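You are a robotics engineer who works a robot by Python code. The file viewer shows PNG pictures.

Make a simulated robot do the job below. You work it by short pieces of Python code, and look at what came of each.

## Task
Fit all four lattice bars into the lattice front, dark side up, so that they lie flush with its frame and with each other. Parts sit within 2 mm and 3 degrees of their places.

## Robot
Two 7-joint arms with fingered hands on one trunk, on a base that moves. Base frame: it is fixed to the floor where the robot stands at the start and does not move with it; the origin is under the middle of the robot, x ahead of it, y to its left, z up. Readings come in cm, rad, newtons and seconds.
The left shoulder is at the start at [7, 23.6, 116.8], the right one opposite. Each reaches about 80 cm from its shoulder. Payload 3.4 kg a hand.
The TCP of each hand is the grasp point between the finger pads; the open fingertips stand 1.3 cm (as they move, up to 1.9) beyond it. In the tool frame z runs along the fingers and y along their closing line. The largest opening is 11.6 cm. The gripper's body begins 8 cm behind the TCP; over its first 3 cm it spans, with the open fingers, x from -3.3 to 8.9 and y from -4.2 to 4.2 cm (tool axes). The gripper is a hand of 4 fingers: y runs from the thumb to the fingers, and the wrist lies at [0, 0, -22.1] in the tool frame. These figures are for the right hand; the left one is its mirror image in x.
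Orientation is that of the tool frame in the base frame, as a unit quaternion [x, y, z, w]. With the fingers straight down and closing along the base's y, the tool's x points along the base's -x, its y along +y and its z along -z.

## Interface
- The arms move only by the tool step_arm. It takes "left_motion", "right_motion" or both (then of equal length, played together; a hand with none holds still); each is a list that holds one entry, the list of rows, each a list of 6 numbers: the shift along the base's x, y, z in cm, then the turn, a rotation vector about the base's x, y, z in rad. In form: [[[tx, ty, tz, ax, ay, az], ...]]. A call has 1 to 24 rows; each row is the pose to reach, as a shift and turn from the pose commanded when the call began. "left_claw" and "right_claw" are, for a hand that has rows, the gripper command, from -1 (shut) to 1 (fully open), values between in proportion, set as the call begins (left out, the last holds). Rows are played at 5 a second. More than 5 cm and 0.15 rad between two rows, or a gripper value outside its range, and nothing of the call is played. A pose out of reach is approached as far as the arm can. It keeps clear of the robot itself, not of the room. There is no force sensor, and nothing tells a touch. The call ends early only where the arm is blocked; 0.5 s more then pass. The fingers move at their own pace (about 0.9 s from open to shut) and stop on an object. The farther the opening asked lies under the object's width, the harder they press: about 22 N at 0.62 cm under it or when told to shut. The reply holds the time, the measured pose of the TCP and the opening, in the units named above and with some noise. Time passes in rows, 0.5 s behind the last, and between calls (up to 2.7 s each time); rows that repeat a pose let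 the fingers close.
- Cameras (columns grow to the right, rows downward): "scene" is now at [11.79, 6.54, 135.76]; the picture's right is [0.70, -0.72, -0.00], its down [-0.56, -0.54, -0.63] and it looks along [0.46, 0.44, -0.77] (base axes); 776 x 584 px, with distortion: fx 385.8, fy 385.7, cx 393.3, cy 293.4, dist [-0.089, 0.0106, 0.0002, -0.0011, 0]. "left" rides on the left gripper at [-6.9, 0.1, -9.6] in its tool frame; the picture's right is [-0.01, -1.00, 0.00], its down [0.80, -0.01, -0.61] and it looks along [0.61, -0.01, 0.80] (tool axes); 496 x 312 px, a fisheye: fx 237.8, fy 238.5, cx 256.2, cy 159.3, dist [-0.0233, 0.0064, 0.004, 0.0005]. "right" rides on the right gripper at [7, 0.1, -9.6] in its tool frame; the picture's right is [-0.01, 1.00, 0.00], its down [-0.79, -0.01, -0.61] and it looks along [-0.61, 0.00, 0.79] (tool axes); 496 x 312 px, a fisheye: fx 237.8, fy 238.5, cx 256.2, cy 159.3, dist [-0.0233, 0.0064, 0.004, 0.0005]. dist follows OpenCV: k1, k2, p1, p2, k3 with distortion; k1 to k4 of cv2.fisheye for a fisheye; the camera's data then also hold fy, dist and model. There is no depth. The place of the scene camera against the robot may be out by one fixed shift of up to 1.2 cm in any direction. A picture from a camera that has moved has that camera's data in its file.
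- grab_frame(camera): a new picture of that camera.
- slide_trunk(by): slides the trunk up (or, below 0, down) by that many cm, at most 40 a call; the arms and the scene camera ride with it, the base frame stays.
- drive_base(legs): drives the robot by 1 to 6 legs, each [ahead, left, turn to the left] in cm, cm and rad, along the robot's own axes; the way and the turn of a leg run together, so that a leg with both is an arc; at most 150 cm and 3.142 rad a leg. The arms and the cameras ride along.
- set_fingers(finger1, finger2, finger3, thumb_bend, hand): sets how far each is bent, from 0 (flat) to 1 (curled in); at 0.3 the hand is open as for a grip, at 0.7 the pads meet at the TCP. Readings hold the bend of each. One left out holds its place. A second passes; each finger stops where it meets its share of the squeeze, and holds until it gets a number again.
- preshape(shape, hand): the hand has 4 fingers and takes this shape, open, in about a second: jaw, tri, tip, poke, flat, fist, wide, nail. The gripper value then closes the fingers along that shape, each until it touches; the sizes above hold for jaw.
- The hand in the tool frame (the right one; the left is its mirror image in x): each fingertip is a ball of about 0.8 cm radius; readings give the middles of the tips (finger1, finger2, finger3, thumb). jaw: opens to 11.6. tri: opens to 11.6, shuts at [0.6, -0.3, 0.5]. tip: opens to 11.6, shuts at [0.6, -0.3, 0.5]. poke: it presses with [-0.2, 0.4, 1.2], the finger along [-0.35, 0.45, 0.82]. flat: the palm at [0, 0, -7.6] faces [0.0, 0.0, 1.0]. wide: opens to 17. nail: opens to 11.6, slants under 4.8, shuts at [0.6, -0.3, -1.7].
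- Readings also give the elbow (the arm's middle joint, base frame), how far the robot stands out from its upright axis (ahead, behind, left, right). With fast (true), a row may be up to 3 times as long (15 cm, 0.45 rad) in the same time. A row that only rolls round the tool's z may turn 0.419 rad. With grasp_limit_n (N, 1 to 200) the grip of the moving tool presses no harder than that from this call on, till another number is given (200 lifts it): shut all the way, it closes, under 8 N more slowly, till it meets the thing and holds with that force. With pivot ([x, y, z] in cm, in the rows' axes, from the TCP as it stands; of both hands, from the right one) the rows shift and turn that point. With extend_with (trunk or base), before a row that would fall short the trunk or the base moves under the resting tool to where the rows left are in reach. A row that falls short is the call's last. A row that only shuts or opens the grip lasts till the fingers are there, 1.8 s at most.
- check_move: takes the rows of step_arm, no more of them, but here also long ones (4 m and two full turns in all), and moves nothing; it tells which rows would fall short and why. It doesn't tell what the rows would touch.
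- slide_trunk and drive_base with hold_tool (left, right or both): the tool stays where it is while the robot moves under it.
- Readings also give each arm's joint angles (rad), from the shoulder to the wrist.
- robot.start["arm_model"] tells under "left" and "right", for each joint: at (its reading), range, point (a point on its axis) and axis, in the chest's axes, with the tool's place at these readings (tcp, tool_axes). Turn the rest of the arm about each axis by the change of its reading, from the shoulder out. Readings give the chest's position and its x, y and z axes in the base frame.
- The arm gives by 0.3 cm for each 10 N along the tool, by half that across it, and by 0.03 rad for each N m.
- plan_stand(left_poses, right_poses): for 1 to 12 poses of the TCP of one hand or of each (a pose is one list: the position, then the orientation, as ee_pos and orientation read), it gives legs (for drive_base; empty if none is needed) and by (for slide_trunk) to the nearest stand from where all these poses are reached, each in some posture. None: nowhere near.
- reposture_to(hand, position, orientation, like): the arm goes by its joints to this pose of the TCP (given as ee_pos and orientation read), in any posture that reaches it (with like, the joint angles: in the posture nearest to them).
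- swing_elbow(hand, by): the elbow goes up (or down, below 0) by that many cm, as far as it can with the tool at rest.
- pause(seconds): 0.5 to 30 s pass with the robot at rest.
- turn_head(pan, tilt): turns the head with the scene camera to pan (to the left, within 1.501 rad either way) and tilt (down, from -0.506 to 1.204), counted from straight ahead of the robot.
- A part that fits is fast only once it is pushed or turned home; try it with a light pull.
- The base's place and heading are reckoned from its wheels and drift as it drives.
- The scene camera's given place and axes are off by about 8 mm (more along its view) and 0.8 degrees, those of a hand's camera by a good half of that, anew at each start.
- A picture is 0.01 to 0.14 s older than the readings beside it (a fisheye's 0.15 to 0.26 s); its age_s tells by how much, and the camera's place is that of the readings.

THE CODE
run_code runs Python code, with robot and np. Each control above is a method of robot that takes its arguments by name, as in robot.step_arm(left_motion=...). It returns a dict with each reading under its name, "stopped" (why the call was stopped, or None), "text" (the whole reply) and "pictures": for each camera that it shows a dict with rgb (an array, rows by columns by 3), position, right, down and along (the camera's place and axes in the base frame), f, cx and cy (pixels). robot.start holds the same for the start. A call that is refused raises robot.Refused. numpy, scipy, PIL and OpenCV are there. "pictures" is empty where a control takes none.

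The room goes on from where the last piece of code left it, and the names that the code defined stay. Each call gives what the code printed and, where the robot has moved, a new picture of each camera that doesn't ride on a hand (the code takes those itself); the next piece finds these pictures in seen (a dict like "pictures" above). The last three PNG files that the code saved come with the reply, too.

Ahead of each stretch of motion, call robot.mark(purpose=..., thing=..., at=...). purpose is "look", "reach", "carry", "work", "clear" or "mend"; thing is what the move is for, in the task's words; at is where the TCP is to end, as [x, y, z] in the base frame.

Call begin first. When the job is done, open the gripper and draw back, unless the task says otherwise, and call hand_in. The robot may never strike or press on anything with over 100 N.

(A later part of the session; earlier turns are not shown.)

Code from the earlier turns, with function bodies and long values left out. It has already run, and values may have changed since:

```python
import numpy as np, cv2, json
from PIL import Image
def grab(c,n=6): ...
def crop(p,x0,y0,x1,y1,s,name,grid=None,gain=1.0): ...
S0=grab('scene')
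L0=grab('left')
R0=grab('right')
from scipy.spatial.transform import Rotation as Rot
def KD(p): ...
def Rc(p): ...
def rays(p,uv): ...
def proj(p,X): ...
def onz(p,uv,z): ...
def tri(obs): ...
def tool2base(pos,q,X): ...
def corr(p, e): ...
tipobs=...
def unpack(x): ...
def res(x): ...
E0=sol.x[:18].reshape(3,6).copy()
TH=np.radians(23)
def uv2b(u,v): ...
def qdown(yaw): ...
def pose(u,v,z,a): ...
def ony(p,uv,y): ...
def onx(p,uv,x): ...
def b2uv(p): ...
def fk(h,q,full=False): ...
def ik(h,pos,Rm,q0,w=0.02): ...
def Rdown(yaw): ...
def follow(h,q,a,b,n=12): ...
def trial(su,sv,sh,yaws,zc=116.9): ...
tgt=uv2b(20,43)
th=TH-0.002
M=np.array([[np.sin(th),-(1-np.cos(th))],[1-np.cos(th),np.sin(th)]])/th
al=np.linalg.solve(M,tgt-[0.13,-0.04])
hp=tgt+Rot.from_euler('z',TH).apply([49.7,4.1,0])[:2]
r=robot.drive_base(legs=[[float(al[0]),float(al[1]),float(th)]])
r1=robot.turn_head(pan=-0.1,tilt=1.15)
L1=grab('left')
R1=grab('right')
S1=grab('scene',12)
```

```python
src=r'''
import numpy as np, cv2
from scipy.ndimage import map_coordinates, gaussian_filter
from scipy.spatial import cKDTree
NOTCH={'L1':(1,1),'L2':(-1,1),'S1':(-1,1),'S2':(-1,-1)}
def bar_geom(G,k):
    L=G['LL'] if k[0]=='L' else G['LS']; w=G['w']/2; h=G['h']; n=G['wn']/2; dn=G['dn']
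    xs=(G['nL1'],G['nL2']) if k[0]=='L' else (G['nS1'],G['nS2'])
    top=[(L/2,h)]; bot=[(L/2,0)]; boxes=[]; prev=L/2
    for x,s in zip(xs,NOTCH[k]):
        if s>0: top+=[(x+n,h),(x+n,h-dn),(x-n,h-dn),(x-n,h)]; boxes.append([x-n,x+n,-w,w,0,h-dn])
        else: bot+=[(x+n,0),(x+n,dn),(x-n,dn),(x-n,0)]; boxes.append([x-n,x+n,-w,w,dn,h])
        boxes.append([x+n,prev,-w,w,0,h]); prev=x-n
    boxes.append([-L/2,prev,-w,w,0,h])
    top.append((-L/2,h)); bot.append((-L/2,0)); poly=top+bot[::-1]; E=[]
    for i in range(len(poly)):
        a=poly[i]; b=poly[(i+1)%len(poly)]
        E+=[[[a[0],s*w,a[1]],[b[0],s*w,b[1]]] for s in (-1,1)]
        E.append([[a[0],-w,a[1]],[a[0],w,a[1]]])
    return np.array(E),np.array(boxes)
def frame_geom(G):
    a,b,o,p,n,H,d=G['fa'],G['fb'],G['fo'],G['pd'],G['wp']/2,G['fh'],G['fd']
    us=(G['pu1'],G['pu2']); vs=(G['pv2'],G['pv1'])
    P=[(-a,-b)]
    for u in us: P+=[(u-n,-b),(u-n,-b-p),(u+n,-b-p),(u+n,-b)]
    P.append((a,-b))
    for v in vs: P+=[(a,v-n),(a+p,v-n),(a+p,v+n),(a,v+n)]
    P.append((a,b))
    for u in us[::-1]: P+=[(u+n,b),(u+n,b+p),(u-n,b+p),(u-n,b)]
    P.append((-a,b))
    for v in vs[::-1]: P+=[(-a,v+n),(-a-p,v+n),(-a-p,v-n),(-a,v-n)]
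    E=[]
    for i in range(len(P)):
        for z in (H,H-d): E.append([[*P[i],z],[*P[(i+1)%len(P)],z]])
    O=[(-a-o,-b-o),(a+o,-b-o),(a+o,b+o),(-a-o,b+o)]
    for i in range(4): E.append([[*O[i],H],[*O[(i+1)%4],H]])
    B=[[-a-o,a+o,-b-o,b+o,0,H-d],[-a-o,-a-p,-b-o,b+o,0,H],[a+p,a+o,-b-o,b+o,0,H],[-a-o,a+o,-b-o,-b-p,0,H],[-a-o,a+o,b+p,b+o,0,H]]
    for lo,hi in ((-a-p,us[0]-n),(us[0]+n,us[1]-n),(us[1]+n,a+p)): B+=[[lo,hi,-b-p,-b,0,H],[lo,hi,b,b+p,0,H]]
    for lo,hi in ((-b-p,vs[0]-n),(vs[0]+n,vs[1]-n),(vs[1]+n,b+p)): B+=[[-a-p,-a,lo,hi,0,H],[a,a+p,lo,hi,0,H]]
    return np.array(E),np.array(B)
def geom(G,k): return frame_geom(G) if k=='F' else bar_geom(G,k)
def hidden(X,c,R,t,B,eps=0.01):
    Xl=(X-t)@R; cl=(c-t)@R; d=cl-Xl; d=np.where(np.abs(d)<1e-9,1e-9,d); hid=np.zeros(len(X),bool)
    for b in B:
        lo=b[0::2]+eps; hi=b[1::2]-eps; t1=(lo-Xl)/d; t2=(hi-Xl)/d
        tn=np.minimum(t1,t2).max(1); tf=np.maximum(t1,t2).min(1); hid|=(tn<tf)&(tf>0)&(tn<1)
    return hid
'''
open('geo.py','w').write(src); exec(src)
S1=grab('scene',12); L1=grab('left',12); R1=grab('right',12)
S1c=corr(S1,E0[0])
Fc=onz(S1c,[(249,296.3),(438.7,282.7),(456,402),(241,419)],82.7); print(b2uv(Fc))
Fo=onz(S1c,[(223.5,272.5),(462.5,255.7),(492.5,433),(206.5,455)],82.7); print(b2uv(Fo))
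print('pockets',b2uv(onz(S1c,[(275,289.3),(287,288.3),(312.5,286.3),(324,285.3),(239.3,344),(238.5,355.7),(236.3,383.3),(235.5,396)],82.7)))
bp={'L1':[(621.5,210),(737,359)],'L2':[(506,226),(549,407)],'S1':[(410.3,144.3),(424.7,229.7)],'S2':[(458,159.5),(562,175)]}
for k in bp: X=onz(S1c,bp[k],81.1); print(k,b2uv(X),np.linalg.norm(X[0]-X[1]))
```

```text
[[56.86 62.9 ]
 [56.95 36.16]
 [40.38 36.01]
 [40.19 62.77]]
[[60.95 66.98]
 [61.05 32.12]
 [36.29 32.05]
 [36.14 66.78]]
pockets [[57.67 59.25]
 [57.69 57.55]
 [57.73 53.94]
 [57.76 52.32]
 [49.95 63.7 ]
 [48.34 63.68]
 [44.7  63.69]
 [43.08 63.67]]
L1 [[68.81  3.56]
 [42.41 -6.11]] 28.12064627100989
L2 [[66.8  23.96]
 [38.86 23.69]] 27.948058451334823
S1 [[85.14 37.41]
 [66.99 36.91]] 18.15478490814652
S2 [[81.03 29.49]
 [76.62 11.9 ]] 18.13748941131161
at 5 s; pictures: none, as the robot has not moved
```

```python
src2=r'''
def Rz(a): c,s=np.cos(a),np.sin(a); return np.array([[c,-s,0],[s,c,0],[0,0,1.]])
def vec(G,n,k): return np.array([G.get(f'{n}{i}',0.) for i in range(k)])
def camof(G,im):
    p=im['p']; R=Rc(p); e=vec(G,'E'+im['cam'],6)+vec(G,'n'+im['id']+'_',6)
    pos=p['position']+R@e[:3]; R=R@Rot.from_rotvec(e[3:]).as_matrix()
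    if im['cam']=='S': pos=pos+Rz(0.413 if im['stand'] else 0)@vec(G,'sh',3)
    if im['stand']==0:
        d=vec(G,'dr',3); pos=Rz(d[2])@pos+[d[0],d[1],0]; R=Rz(d[2])@R
    return pos,R
def projc(p,pos,R,X):
    c=(X-pos)@R; D=p['dist']
    if p['model']=='fisheye':
        r=np.hypot(c[:,0],c[:,1]); th=np.arctan2(r,c[:,2]); t2=th*th; s=th*(1+t2*(D[0]+t2*(D[1]+t2*(D[2]+t2*D[3]))))/np.maximum(r,1e-9); x=c[:,0]*s; y=c[:,1]*s
    else:
        a=c[:,0]/c[:,2]; b=c[:,1]/c[:,2]; r2=a*a+b*b; k=1+D[0]*r2+D[1]*r2**2
        x=a*k+2*D[2]*a*b+D[3]*(r2+2*a*a); y=b*k+D[2]*(r2+2*b*b)+2*D[3]*a*b
    return np.c_[p['f']*x+p['cx']+PP[0],p['fy']*y+p['cy']+PP[1]]
def slot(G,k):
    # pose of the bar's seat in the frame's axes
    z=G['fh']-G['fd']
    if k[0]=='L': return Rz(np.pi/2),np.array([G['pu'+k[1]],0,z])
    return Rz(np.pi),np.array([0,G['pv'+k[1]],z])
def poseof(G,k,how,im=None):
    if how=='table': return Rz(G[k+'a']),np.array([G[k+'x'],G[k+'y'],G['zt']])
    RF,tF=Rz(G['Fa']),np.array([G['Fx'],G['Fy'],G['zt']])
    Rs,ts=slot(G,k); Rs=RF@Rs; ts=RF@ts+tF
    e=vec(G,how+'_',6)   # any other name: an offset from the seat, in the seat's axes
    return Rs@Rot.from_rotvec(e[3:]).as_matrix(),ts+Rs@e[:3]
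def gray(im):
    if 'g' not in im:
        g=im['p']['rgb']@np.array([.3,.5,.2]); im['g']=gaussian_filter(g,0.5)
    return im['g']
def measure(G,im,rng=2.0,step=2.0,sep=2.5,thr=3.0,only=None):
    p=im['p']; pos,R=camof(G,im); g=gray(im); H,W=g.shape
    ob={k:(*poseof(G,k,how,im),*geom(G,k)) for k,how in im['objs'].items()}
    S=[]
    for k,(Ro,to,E,B) in ob.items():
        Ew=E@Ro.T+to
        for i,(a,b) in enumerate(Ew):
            s0=np.linspace(0,1,40); X0=a+(b-a)*s0[:,None]; uv=projc(p,pos,R,X0); cl=np.r_[0,np.cumsum(np.linalg.norm(np.diff(uv,axis=0),axis=1))]
            if ((X0-pos)@R[:,2]).max()<1: continue
            n=int(min(cl[-1]/0.7,900))+1; l=(np.arange(n)+.5)/n*cl[-1]; s=np.interp(l,cl,s0); X=a+(b-a)*s[:,None]
            u=projc(p,pos,R,X); t=projc(p,pos,R,X+(b-a)/np.linalg.norm(b-a)*1e-3)-u; t/=np.linalg.norm(t,axis=1,keepdims=True)+1e-12
            dend=np.minimum(l,cl[-1]-l)
            S.append(np.c_[np.full(n,list(ob).index(k)),np.full(n,i),s,X,u,t,dend,np.arange(n),(X-pos)@R[:,2]])
    S=np.vstack(S); ok=(S[:,6]>3)&(S[:,6]<W-4)&(S[:,7]>3)&(S[:,7]<H-4)&(S[:,12]>1)
    if p['model']=='fisheye': ok&=np.hypot(S[:,6]-p['cx'],S[:,7]-p['cy'])<245
    S=S[ok]
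    for k,(Ro,to,E,B) in ob.items(): S=S[~hidden(S[:,3:6],pos,Ro,to,B)]
    im['vis']=S[:,6:8].copy()
    tree=cKDTree(S[:,6:8]); keep=(S[:,11]%max(1,round(step/0.7))==0)&(S[:,10]>1.5)
    if only is not None: keep&=np.isin(S[:,0],[list(ob).index(k) for k in only if k in ob])
    if im.get('mask') is not None: keep&=~im['mask'][np.round(S[:,7]).astype(int),np.round(S[:,6]).astype(int)]
    idx=np.where(keep)[0]; nb=tree.query_ball_point(S[idx,6:8],sep); good=[]
    for i,n in zip(idx,nb):
        n=np.array(n); n=n[(S[n,0]!=S[i,0])|(S[n,1]!=S[i,1])]
        d=S[n,6:8]-S[i,6:8]; al=np.abs(d@S[i,8:10])
        good.append(not np.any(al<1.3))
    S=S[idx[np.array(good,bool)]]; N=np.c_[-S[:,9],S[:,8]]
    o=np.arange(-rng-1,rng+1.01,0.25); prof=0
    for tt in (-.6,0,.6):
        q=S[:,None,6:8]+N[:,None]*o[None,:,None]+tt*S[:,None,8:10]; prof=prof+map_coordinates(g,[q[...,1],q[...,0]],order=3,mode='nearest')/3
    gr=(prof[:,4:]-prof[:,:-4]); oo=o[2:-2]; ag=np.abs(gr)
    pk=np.zeros_like(ag,bool); pk[:,1:-1]=(ag[:,1:-1]>=ag[:,:-2])&(ag[:,1:-1]>ag[:,2:])
    sc=ag*pk*np.exp(-.5*(oo/(rng*1.0))**2); j=np.clip(sc.argmax(1),1,len(oo)-2); r=np.arange(len(j))
    a,b,c=ag[r,j-1],ag[r,j],ag[r,j+1]; off=oo[j]+0.25*0.5*(a-c)/np.minimum(a-2*b+c,-1e-9); ok=(sc.max(1)>0)&(b>thr)
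    m=dict(k=S[ok,0].astype(int),e=S[ok,1].astype(int),s=S[ok,2],uv=(S[:,6:8]+N*off[:,None])[ok],n=N[ok],pol=np.sign(gr[r,j])[ok],w=np.clip(b[ok]/12,0.2,1),str=b[ok])
    im['m']=m; return m
def imres(G,im,gc=None):
    m=im['m']; pos,R=camof(G,im); X=np.zeros((len(m['k']),3))
    for j,(k,how) in enumerate(im['objs'].items()):
        sel=m['k']==j
        if not sel.any(): continue
        Ro,to=poseof(G,k,how,im); E=(gc[k] if gc else geom(G,k)[0])[m['e'][sel]]; X[sel]=(E[:,0]+(E[:,1]-E[:,0])*m['s'][sel,None])@Ro.T+to
    return ((projc(im['p'],pos,R,X)-m['uv'])*m['n']).sum(1)+m['pol']*G.get('bias'+im['cam'],0)
def fit(G,ims,free,prior,extra=None,sig=0.6,it=3,verbose=True):
    x=np.array([G.get(k,0.) for k in free])
    def f(x):
        g=dict(G); g.update(zip(free,x)); gc={k:geom(g,k)[0] for k in ('F','L1','L2','S1','S2')}
        r=[imres(g,im,gc) for im in ims]
        pr=[(g[k]-prior[k][0])/prior[k][1] for k in free if k in prior]
        return np.concatenate(r),np.r_[pr,extra(g) if extra else []]
    w0=np.concatenate([im['m']['w']*im.get('wt',1) for im in ims])
    for _ in range(it):
        r,pr=f(x); J=np.zeros((len(r),len(x))); Jp=np.zeros((len(pr),len(x)))
        for i in range(len(x)):
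            xx=x.copy(); xx[i]+=1e-5; r2,p2=f(xx); J[:,i]=(r2-r)/1e-5; Jp[:,i]=(p2-pr)/1e-5
        dx=np.zeros(len(x))
        for _ in range(8):
            rr=r+J@dx; sc=max(0.25,1.5*np.median(np.abs(rr))*1.48); w=(w0/sig)**2/(1+(rr/sc)**2)
            A=J.T@(J*w[:,None])+Jp.T@Jp+1e-9*np.eye(len(x)); dx=-np.linalg.solve(A,J.T@(w*r)+Jp.T@pr)
        x=x+dx
    G.update(zip(free,map(float,x))); sd=dict(zip(free,np.sqrt(np.diag(np.linalg.inv(A)))))
    if verbose: print(' '.join(f"{im['id']}:{len(im['m']['k'])}/{np.median(np.abs(imres(G,im)))*1.48:.2f}" for im in ims))
    return sd
def overlay(G,im,box,s,name,gain=1.2,pts=True):
    x0,y0,x1,y1=box; a=np.clip(im['p']['rgb']*gain,0,255).astype(np.uint8)[y0:y1,x0:x1]; a=cv2.resize(a,None,fx=s,fy=s,interpolation=cv2.INTER_CUBIC)
    t=dict(im); measure(G,t)
    for u in t['vis']: cv2.circle(a,(int((u[0]-x0+.5)*s),int((u[1]-y0+.5)*s)),0,(0,255,0),-1)
    if pts and 'm' in im:
        for u in im['m']['uv']: cv2.circle(a,(int((u[0]-x0+.5)*s),int((u[1]-y0+.5)*s)),1,(255,0,0),-1)
    Image.fromarray(a).save(name)
'''
PP=[0,0]; exec(src2)
G=dict(zt=79.9,fa=8.31,fb=13.37,fo=4.07,pd=0.8,wp=1.64,fh=2.8,fd=1.2,pu1=-4.65,pu2=0.6,pv1=8.9,pv2=3.65,LL=28.1,LS=18.15,w=1.45,h=1.2,wn=1.64,dn=0.6,nL1=8.9,nL2=3.65,nS1=4.65,nS2=-0.6)
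G['Fx'],G['Fy']=uv2b(48.6,49.46); G['Fa']=TH+0.002
for k in bp:
    X=onz(S1c,bp[k],81.1); G[k+'x'],G[k+'y']=X.mean(0)[:2]; d=X[0]-X[1]; G[k+'a']=np.arctan2(d[1],d[0])
for i,c in enumerate('SLR'):
    for j in range(6): G[f'E{c}{j}']=E0[i,j]
G['dr0'],G['dr1']=uv2b(0.5,0.1); G['dr2']=0
allt={k:'table' for k in ['F','L1','L2','S1','S2']}
IM={}
for n,p in dict(S0=S0,L0=L0,R0=R0,S1=S1,L1=L1,R1=R1).items(): IM[n]=dict(id=n,p=p,cam=n[0],stand=int(n[1]),objs=dict(allt))
def polymask(im,polys):
    m=np.zeros(im['p']['rgb'].shape[:2],np.uint8)
    for P in polys: cv2.fillPoly(m,[np.array(P,np.int32)],1)
    im['mask']=m>0
polymask(IM['S0'],[[(228,150),(330,150),(352,250),(338,252),(326,268),(303,270),(270,205),(255,215),(238,215)],[(0,240),(120,275),(190,305),(225,345),(240,400),(0,400)]])
for n in ('L0','L1'): polymask(IM[n],[[(115,118),(140,120),(140,170),(158,175),(158,312),(60,312),(65,180)],[(365,120),(400,120),(440,200),(440,312),(348,312),(348,175),(365,175)]])
for n in ('R0','R1'): polymask(IM[n],[[(115,104),(143,104),(143,160),(160,162),(160,312),(65,312),(70,170)],[(366,100),(400,100),(447,165),(447,312),(350,312),(350,160),(366,158)]])
overlay(G,IM['S0'],(110,170,560,430),3,'a.png'); overlay(G,IM['L1'],(0,0,496,312),3,'b.png'); overlay(G,IM['R1'],(0,0,496,312),3,'c.png')
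```

```text
at 5 s; pictures: a.png, b.png, c.png
```

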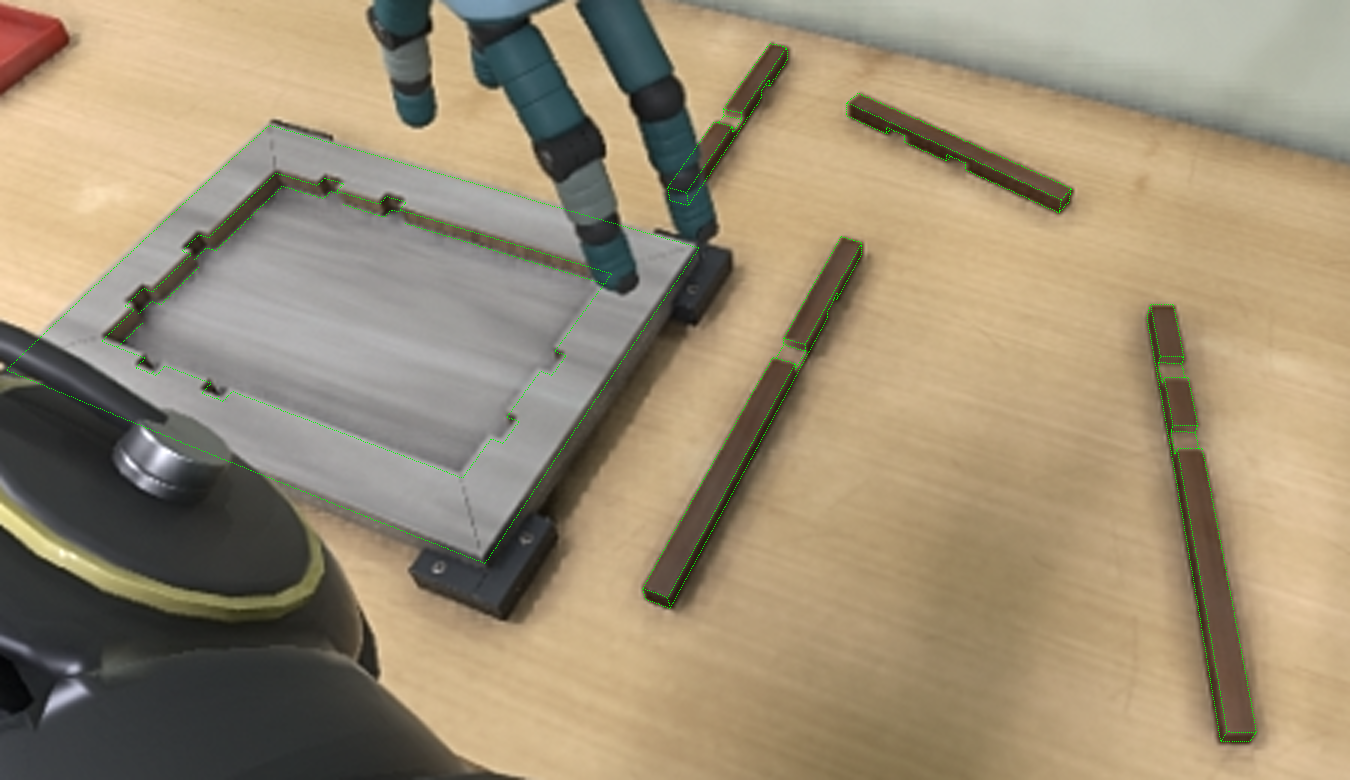

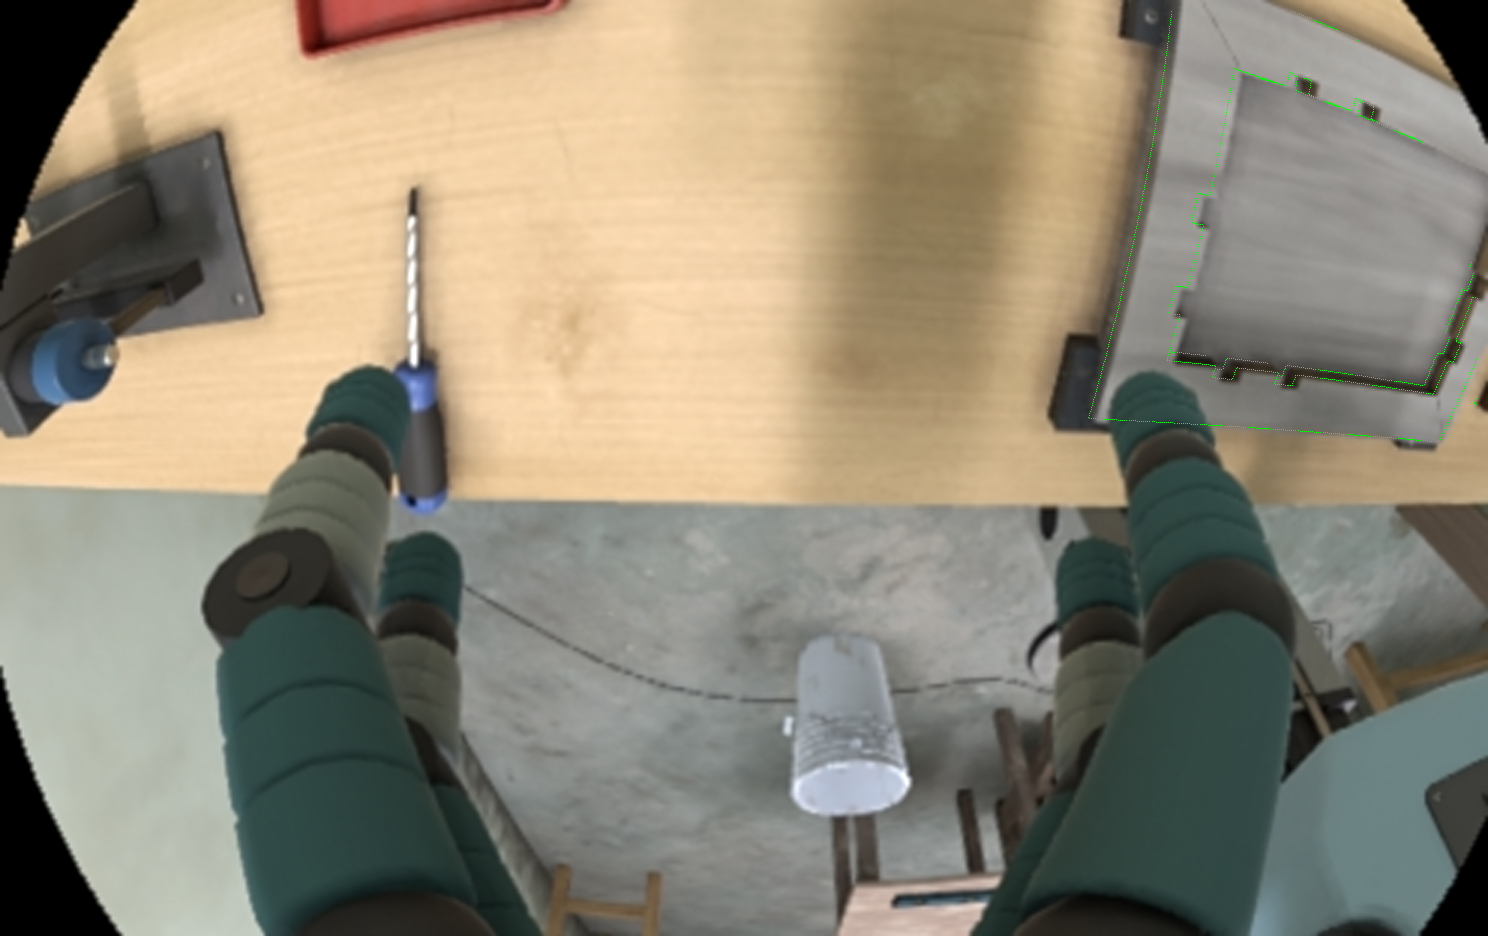

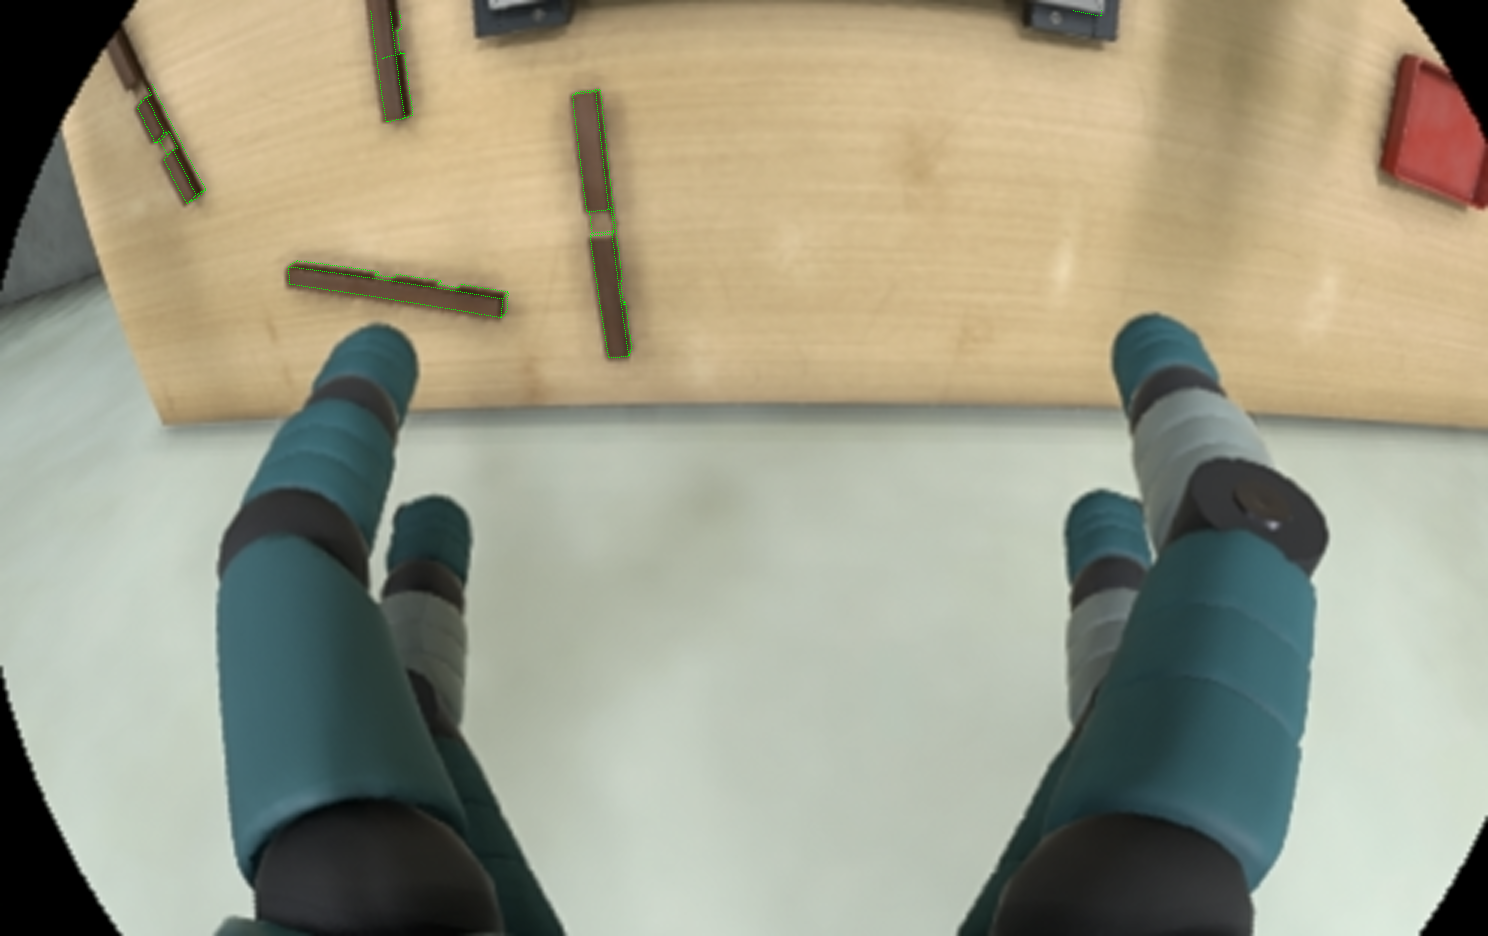

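```python
prior={}
for j in range(6):
    prior[f'ES{j}']=(0,[0.8,0.8,1.5,.012,.012,.012][j])
    for c in 'LR': prior[f'E{c}{j}']=(0,[0.5,0.5,0.7,.008,.008,.008][j])
for j in range(3): prior[f'sh{j}']=(0,0.6); prior[f'dr{j}']=(0,[1.5,1.5,0.03][j])
def addnoise(n,sp=0.06,sr=0.002):
    ks=[f'n{n}_{j}' for j in range(6)]
    for j,k in enumerate(ks): prior[k]=(0,sp if j<3 else sr)
    return ks
dims=['fa','fb','fo','pd','wp','fh','fd','pu1','pu2','pv1','pv2','LL','LS','w','h','wn','dn','nL1','nL2','nS1','nS2']
for k in dims: prior[k]=(G[k],0.5)
for c in 'SLR': prior['bias'+c]=(0,0.1)
poses=['zt']+[k+s for k in allt for s in 'xya']
camp=[f'E{c}{j}' for c in 'SLR' for j in range(6)]+[f'sh{j}' for j in range(3)]+[f'dr{j}' for j in range(3)]
noise=sum([addnoise(n) for n in IM],[])
def tipres(g):
    r=[]
    for k in 'SLR':
        im=IM[k+'0']; pos,R=camof(g,im); d=vec(g,'dr',3)
        X=np.array([o[0] for o in tipobs[k]])@Rz(d[2]).T+[d[0],d[1],0]
        r+=list(((projc(im['p'],pos,R,X)-np.array([o[1] for o in tipobs[k]]))/2.0).ravel())
    return r
import time; t0=time.time()
ims=list(IM.values())
for rng,fr in ((3,camp+poses+noise),(2,camp+poses+noise+dims),(1.5,camp+poses+noise+dims),(1.2,camp+poses+noise+dims+['biasS','biasL','biasR'])):
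    for im in ims: measure(G,im,rng=rng,sep=2.2)
    sd=fit(G,ims,fr,prior,tipres,it=2)
print(time.time()-t0)
def show(ks): print(', '.join(f'{k}={G[k]:.3f}±{sd.get(k,0):.3f}' for k in ks))
show(dims);show(poses);show(camp);show(['biasS','biasL','biasR']); print(np.round(tipres(G),1))
overlay(G,IM['S1'],(195,245,510,475),5,'a.png'); overlay(G,IM['S1'],(390,135,750,420),4,'b.png')
```

```text
S0:833/0.45 L0:388/0.32 R0:243/0.40 S1:1481/0.58 L1:261/0.20 R1:204/0.56
S0:837/0.11 L0:397/0.17 R0:243/0.16 S1:1474/0.15 L1:250/0.13 R1:206/0.16
S0:898/0.11 L0:436/0.16 R0:238/0.16 S1:1486/0.15 L1:251/0.13 R1:208/0.16
S0:894/0.12 L0:434/0.17 R0:236/0.15 S1:1482/0.15 L1:250/0.13 R1:209/0.15
7.947531223297119
fa=8.271±0.023, fb=13.255±0.037, fo=4.007±0.015, pd=0.822±0.013, wp=1.656±0.033, fh=3.006±0.031, fd=1.379±0.027, pu1=-4.575±0.028, pu2=0.613±0.029, pv1=8.775±0.039, pv2=3.588±0.037, LL=28.105±0.084, LS=18.116±0.084, w=1.584±0.009, h=1.271±0.021, wn=1.742±0.056, dn=0.693±0.029, nL1=8.822±0.076, nL2=3.647±0.045, nS1=4.650±0.500, nS2=-0.535±0.053
zt=80.092±0.121, Fx=25.304±0.119, Fy=64.490±0.099, Fa=0.405±0.003, L1x=51.560±0.227, L1y=20.633±0.184, L1a=0.753±0.003, L2x=39.213±0.166, L2y=42.512±0.136, L2a=0.415±0.003, S1x=55.375±0.156, S1y=63.896±0.122, S1a=0.429±0.004, S2x=64.341±0.190, S2y=49.817±0.159, S2a=1.730±0.003
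ES0=-1.453±0.211, ES1=-0.717±0.297, ES2=2.125±0.444, ES3=0.006±0.002, ES4=-0.001±0.002, ES5=-0.011±0.003, EL0=0.335±0.083, EL1=-0.916±0.080, EL2=0.412±0.089, EL3=0.003±0.002, EL4=0.001±0.002, EL5=-0.002±0.002, ER0=0.304±0.082, ER1=-0.101±0.080, ER2=0.470±0.099, ER3=-0.001±0.003, ER4=-0.011±0.002, ER5=0.002±0.002, sh0=0.102±0.176, sh1=0.205±0.229, sh2=-0.264±0.506, dr0=0.526±0.208, dr1=0.167±0.175, dr2=0.006±0.002
biasS=0.056±0.033, biasL=0.052±0.037, biasR=0.001±0.043
[ 0.  -0.1 -0.3  0.5  0.1  0.3  0.2 -0.2 -0.  -0.   0.4 -0.3  0.6  0.2 -0.5 -0.1 -0.  -0.9  0.7 -0.   0.3  0.7 -0.2  0.1 -0.3 -0.3]
at 5 s; pictures: a.png, b.png
```

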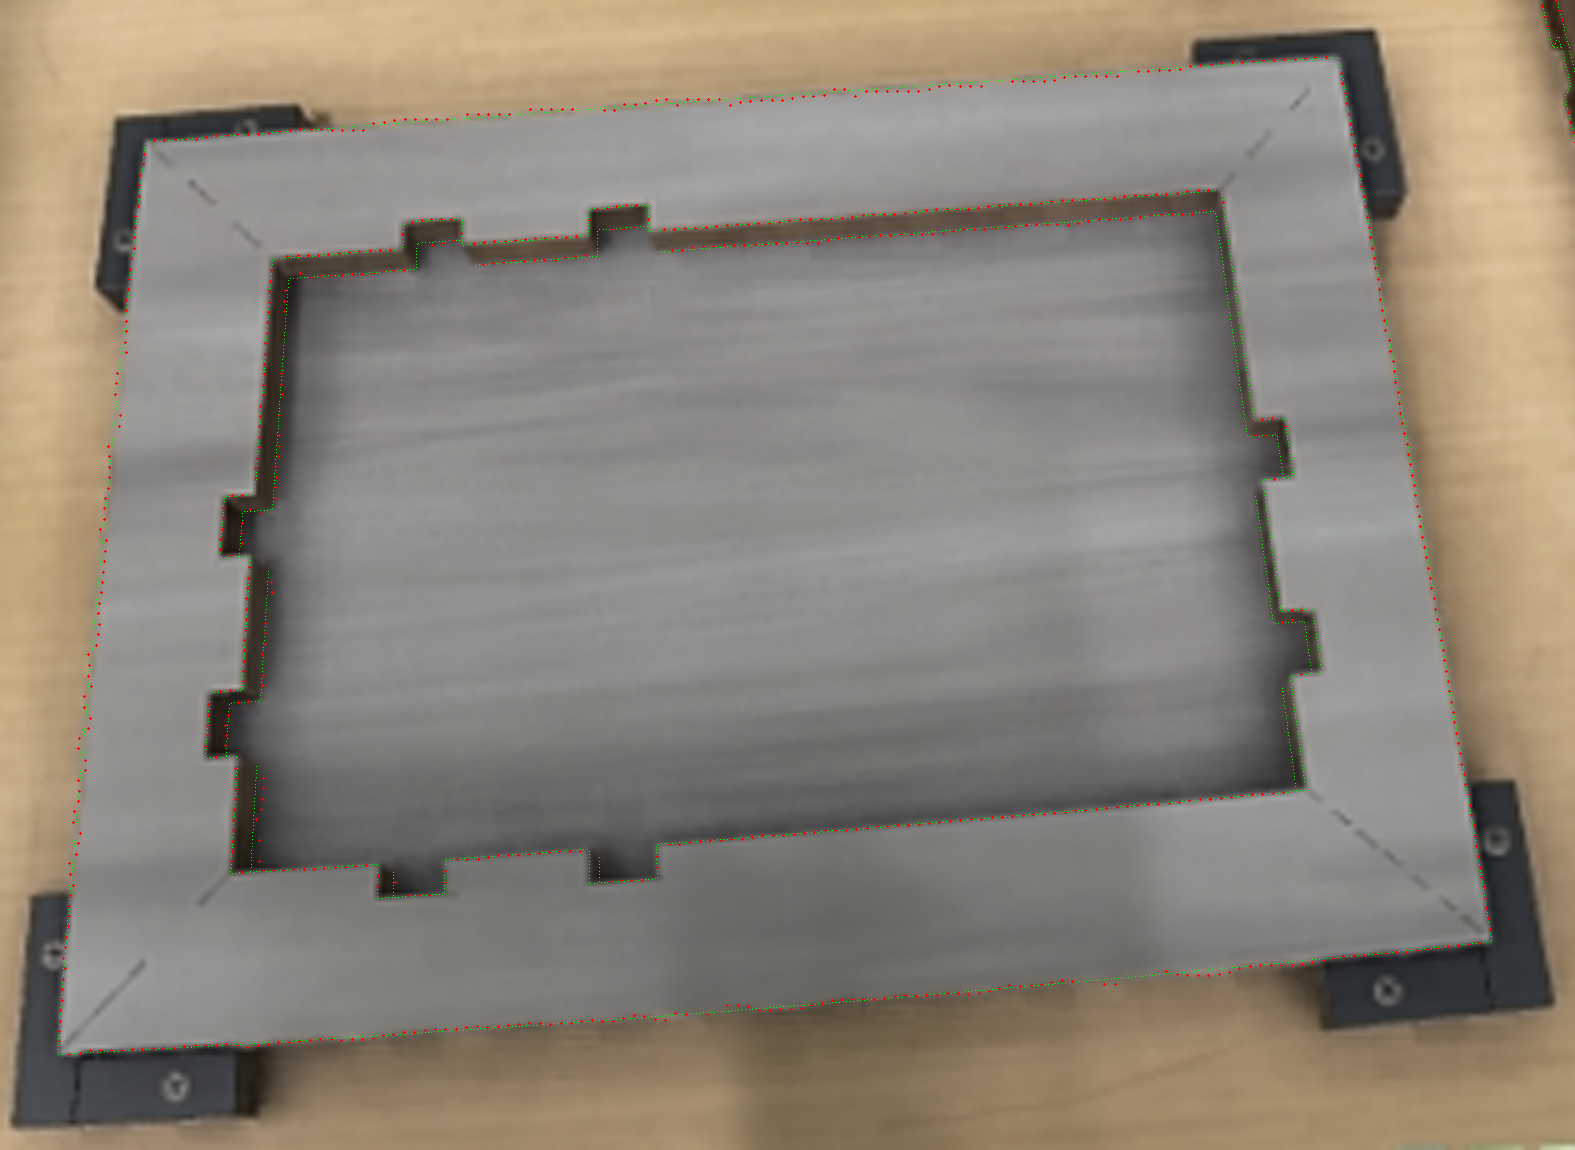

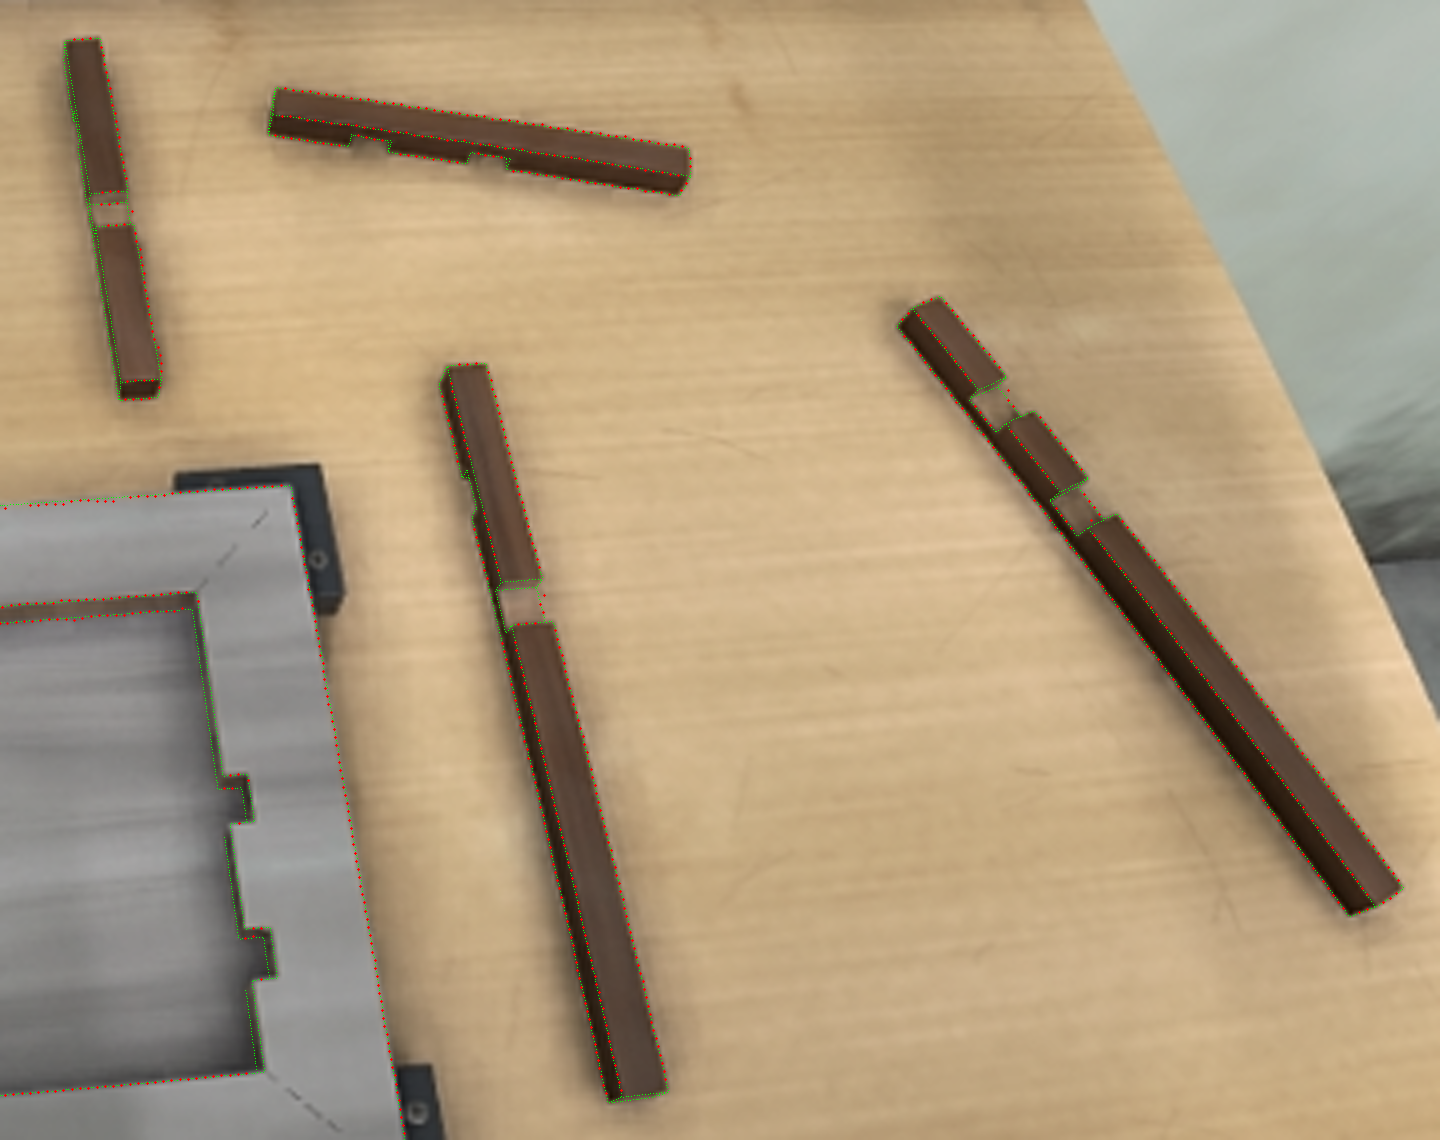

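```python
from scipy.interpolate import CubicSpline
def tool_meas(r): return np.array(r['right_ee_pos'],float),Rot.from_quat(r['right_orientation']).as_matrix()
CMD={'p':np.array(r1['right_ee_pos'],float),'R':Rdown(np.pi+0.413)}
LOG=[]
def smooth(n): s=np.arange(1,n+1)/n; return s*s*(3-2*s)
def mkrows(p1,R1,via=None,n=None,vmax=4.2,wmax=0.13,turn=None,rspan=(0,1),hold=0):
    p0,R0=CMD['p'],CMD['R']; P=np.array([p0]+list(via or [])+[p1],float)
    t=np.linspace(0,1,400)[:,None]; Q=[x[None]*np.ones_like(t) for x in P]
    while len(Q)>1: Q=[(1-t)*a+t*b for a,b in zip(Q[:-1],Q[1:])]   # Bezier
    B=Q[0]; cl=np.r_[0,np.cumsum(np.linalg.norm(np.diff(B,axis=0),axis=1))]+np.arange(400)*1e-9
    rv=Rot.from_matrix(R1@R0.T).as_rotvec()
    if turn is not None and rv[2]*turn<0: a=np.linalg.norm(rv); rv=rv/a*(a-2*np.pi)
    if n is None: n=int(max(2,np.ceil(1.5*cl[-1]/vmax),np.ceil(1.5*np.linalg.norm(rv)/wmax/(rspan[1]-rspan[0]))))
    rows=[]
    for i,s in enumerate(smooth(n)):
        p=np.array([np.interp(s*cl[-1],cl,B[:,j]) for j in range(3)]); u=np.clip(((i+1)/n-rspan[0])/(rspan[1]-rspan[0]),0,1); u=u*u*(3-2*u)
        rows.append([*map(float,p-p0),*map(float,rv*u)])
    return rows+[rows[-1]]*hold
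def play(rows,claw=None,**kw):
    for i in range(0,len(rows),24):
        part=np.array(rows[i:i+24]); 
        if i>0:
            b=np.array(rows[i-1]); part=np.c_[part[:,:3]-b[:3],(Rot.from_rotvec(part[:,3:])*Rot.from_rotvec(b[3:]).inv()).as_rotvec()]
        a=dict(right_motion=[part.tolist()],**kw)
        if claw is not None and i==0: a['right_claw']=float(claw)
        r=robot.step_arm(**a)
        CMD['p']=CMD['p']+part[-1,:3]; CMD['R']=Rot.from_rotvec(part[-1,3:]).as_matrix()@CMD['R']
        p,R=tool_meas(r); LOG.append((dict(CMD),r)); 
        print('t',r['time'],'stopped',r['stopped'],'pos',p,'err',p-CMD['p'],'rot err',np.round(Rot.from_matrix(R@CMD['R'].T).as_rotvec(),4).tolist(),'grip',r['right_grip_width'])
        if r['stopped']: print(r['text']); break
    return r
def op(o): return 2*o/11.6-1
def pickpose(k,flip,dx=0,dz=1.75):
    R,t=poseof(G,k,'table'); return t+R@[dx,0,dz],Rdown(G[k+'a']+(np.pi if flip else 0))
pp,Rp=pickpose('L1',True); hov=pp+[0,0,5]
rows=mkrows(hov,Rp,via=[hov+[0,6,16]],vmax=4.6)
print(len(rows),hov); print(robot.check_move(right_motion=[rows])['text'])
```

```text
20 [51.56 20.63 86.84]
every row is in reach
right fingertips at the last pose, as now bent (base frame): [[45.5, 24.1, 86.3], [48.3, 26.7, 86.3], [57.3, 17.0, 86.3], [54.5, 14.4, 86.3]]
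at 5 s; pictures: scene
```

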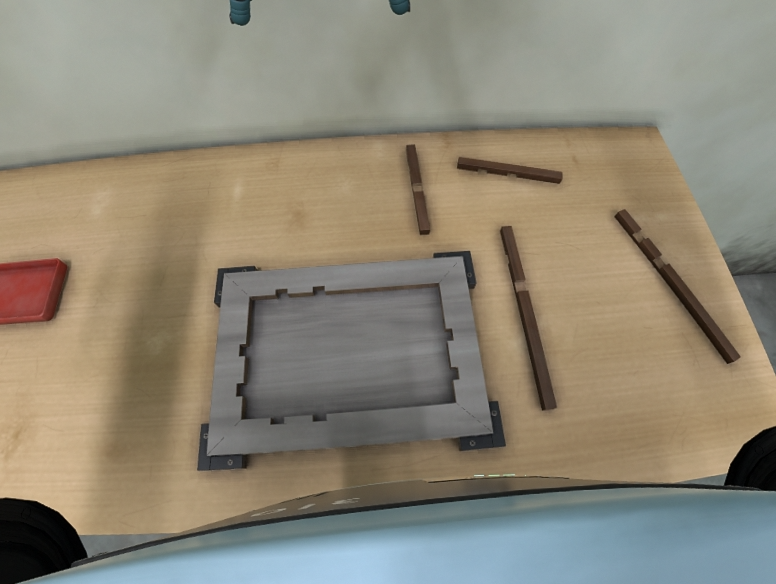

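```python
robot.mark(purpose='reach',thing='long lattice bar with both notches up',at=[*map(float,pp)])
r=play(rows,claw=op(2.7))
print(r['text'])
```

```text
t 10.7 stopped None pos [51.24 20.75 86.8 ] err [-0.32  0.12 -0.04] rot err [-0.0015, 0.0037, -0.003] grip 2.65
time: 10.7
left_ee_pos: [10.83, 97.43, 105.67]
left_orientation: [-0.204, 0.979, 0.0, -0.002]
left_grip_width: 11.56
left_shape: jaw
left_bend: [0.3, 0.3, 0.3, 0.3]
left_fingertips: [[-1.93, 6.57, 0.48], [1.91, 6.63, 0.48], [1.87, -6.55, 0.51], [-1.94, -6.58, 0.53]]
left_joint angles: [0.592, 2.368, -0.559, 2.248, 2.196, -1.326, 1.717]
left_elbow: [-17.68, 87.56, 133.65]
right_ee_pos: [51.24, 20.75, 86.8]
right_orientation: [-0.366, 0.93, 0.0, -0.002]
right_grip_width: 2.65
right_shape: jaw
right_bend: [0.61, 0.61, 0.61, 0.61]
right_fingertips: [[1.97, 2.23, 0.49], [-1.93, 2.16, 0.47], [-1.93, -2.28, 0.61], [1.95, -2.2, 0.5]]
right_joint angles: [2.021, 1.744, -2.227, 2.002, -1.728, 1.414, 1.529]
right_elbow: [26.83, 3.42, 114.06]
right joints allow a turn about the tool's z of: [1.396, -4.538]
trunk travel left (down, up): [-67.5, 26.5]
robot x, y, heading: [1.33, 47.94, 0.413]
stands out: [39.6, 26.3, 50.8, 57.1]
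chest position: [1.37, 47.89, 116.92]
chest axes: [[0.9167, 0.3996, -0.001], [-0.3996, 0.9167, 0.0002], [0.001, 0.0002, 1.0]]
head pan, tilt: [-0.098, 1.15]
at 11 s; pictures: scene
```

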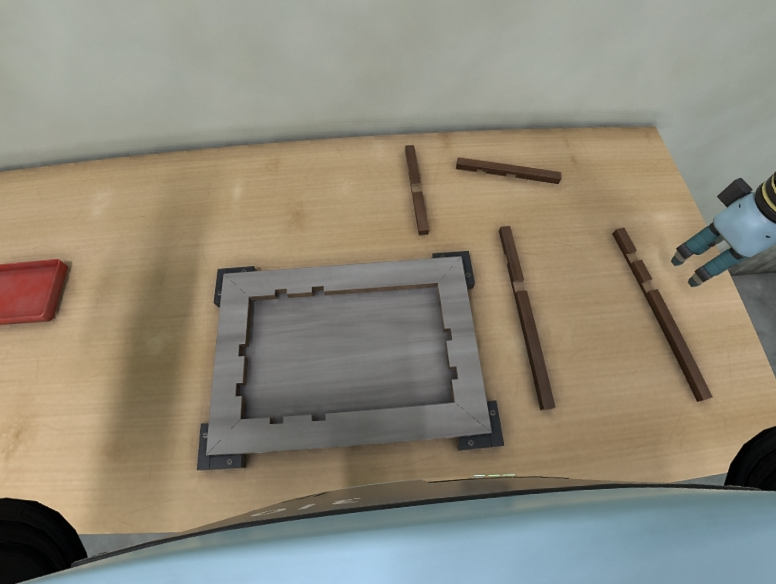

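```python
NID=[2]
def snap(objs,cs='SR',n=8):
    out=[]
    for c in cs:
        i=f'{c}{NID[0]}'; p=grab({'S':'scene','R':'right','L':'left'}[c],n)
        IM[i]=dict(id=i,p=p,cam=c,stand=1,objs=dict(objs)); addnoise(i); out.append(IM[i])
    NID[0]+=1; return out
s,h=snap(allt)
print({k:v for k,v in h['p'].items() if k in('position','right','down','along')},s['p']['position'])
overlay(G,h,(0,0,496,312),3,'a.png'); overlay(G,s,(180,100,776,480),2,'b.png')
```

```text
{'position': array([46.24, 15.97, 96.35]), 'right': array([-0.67,  0.74,  0.  ]), 'down': array([0.59, 0.54, 0.6 ]), 'along': array([ 0.44,  0.41, -0.8 ])} [ 12.54  51.97 133.69]
at 11 s; pictures: a.png, b.png
```

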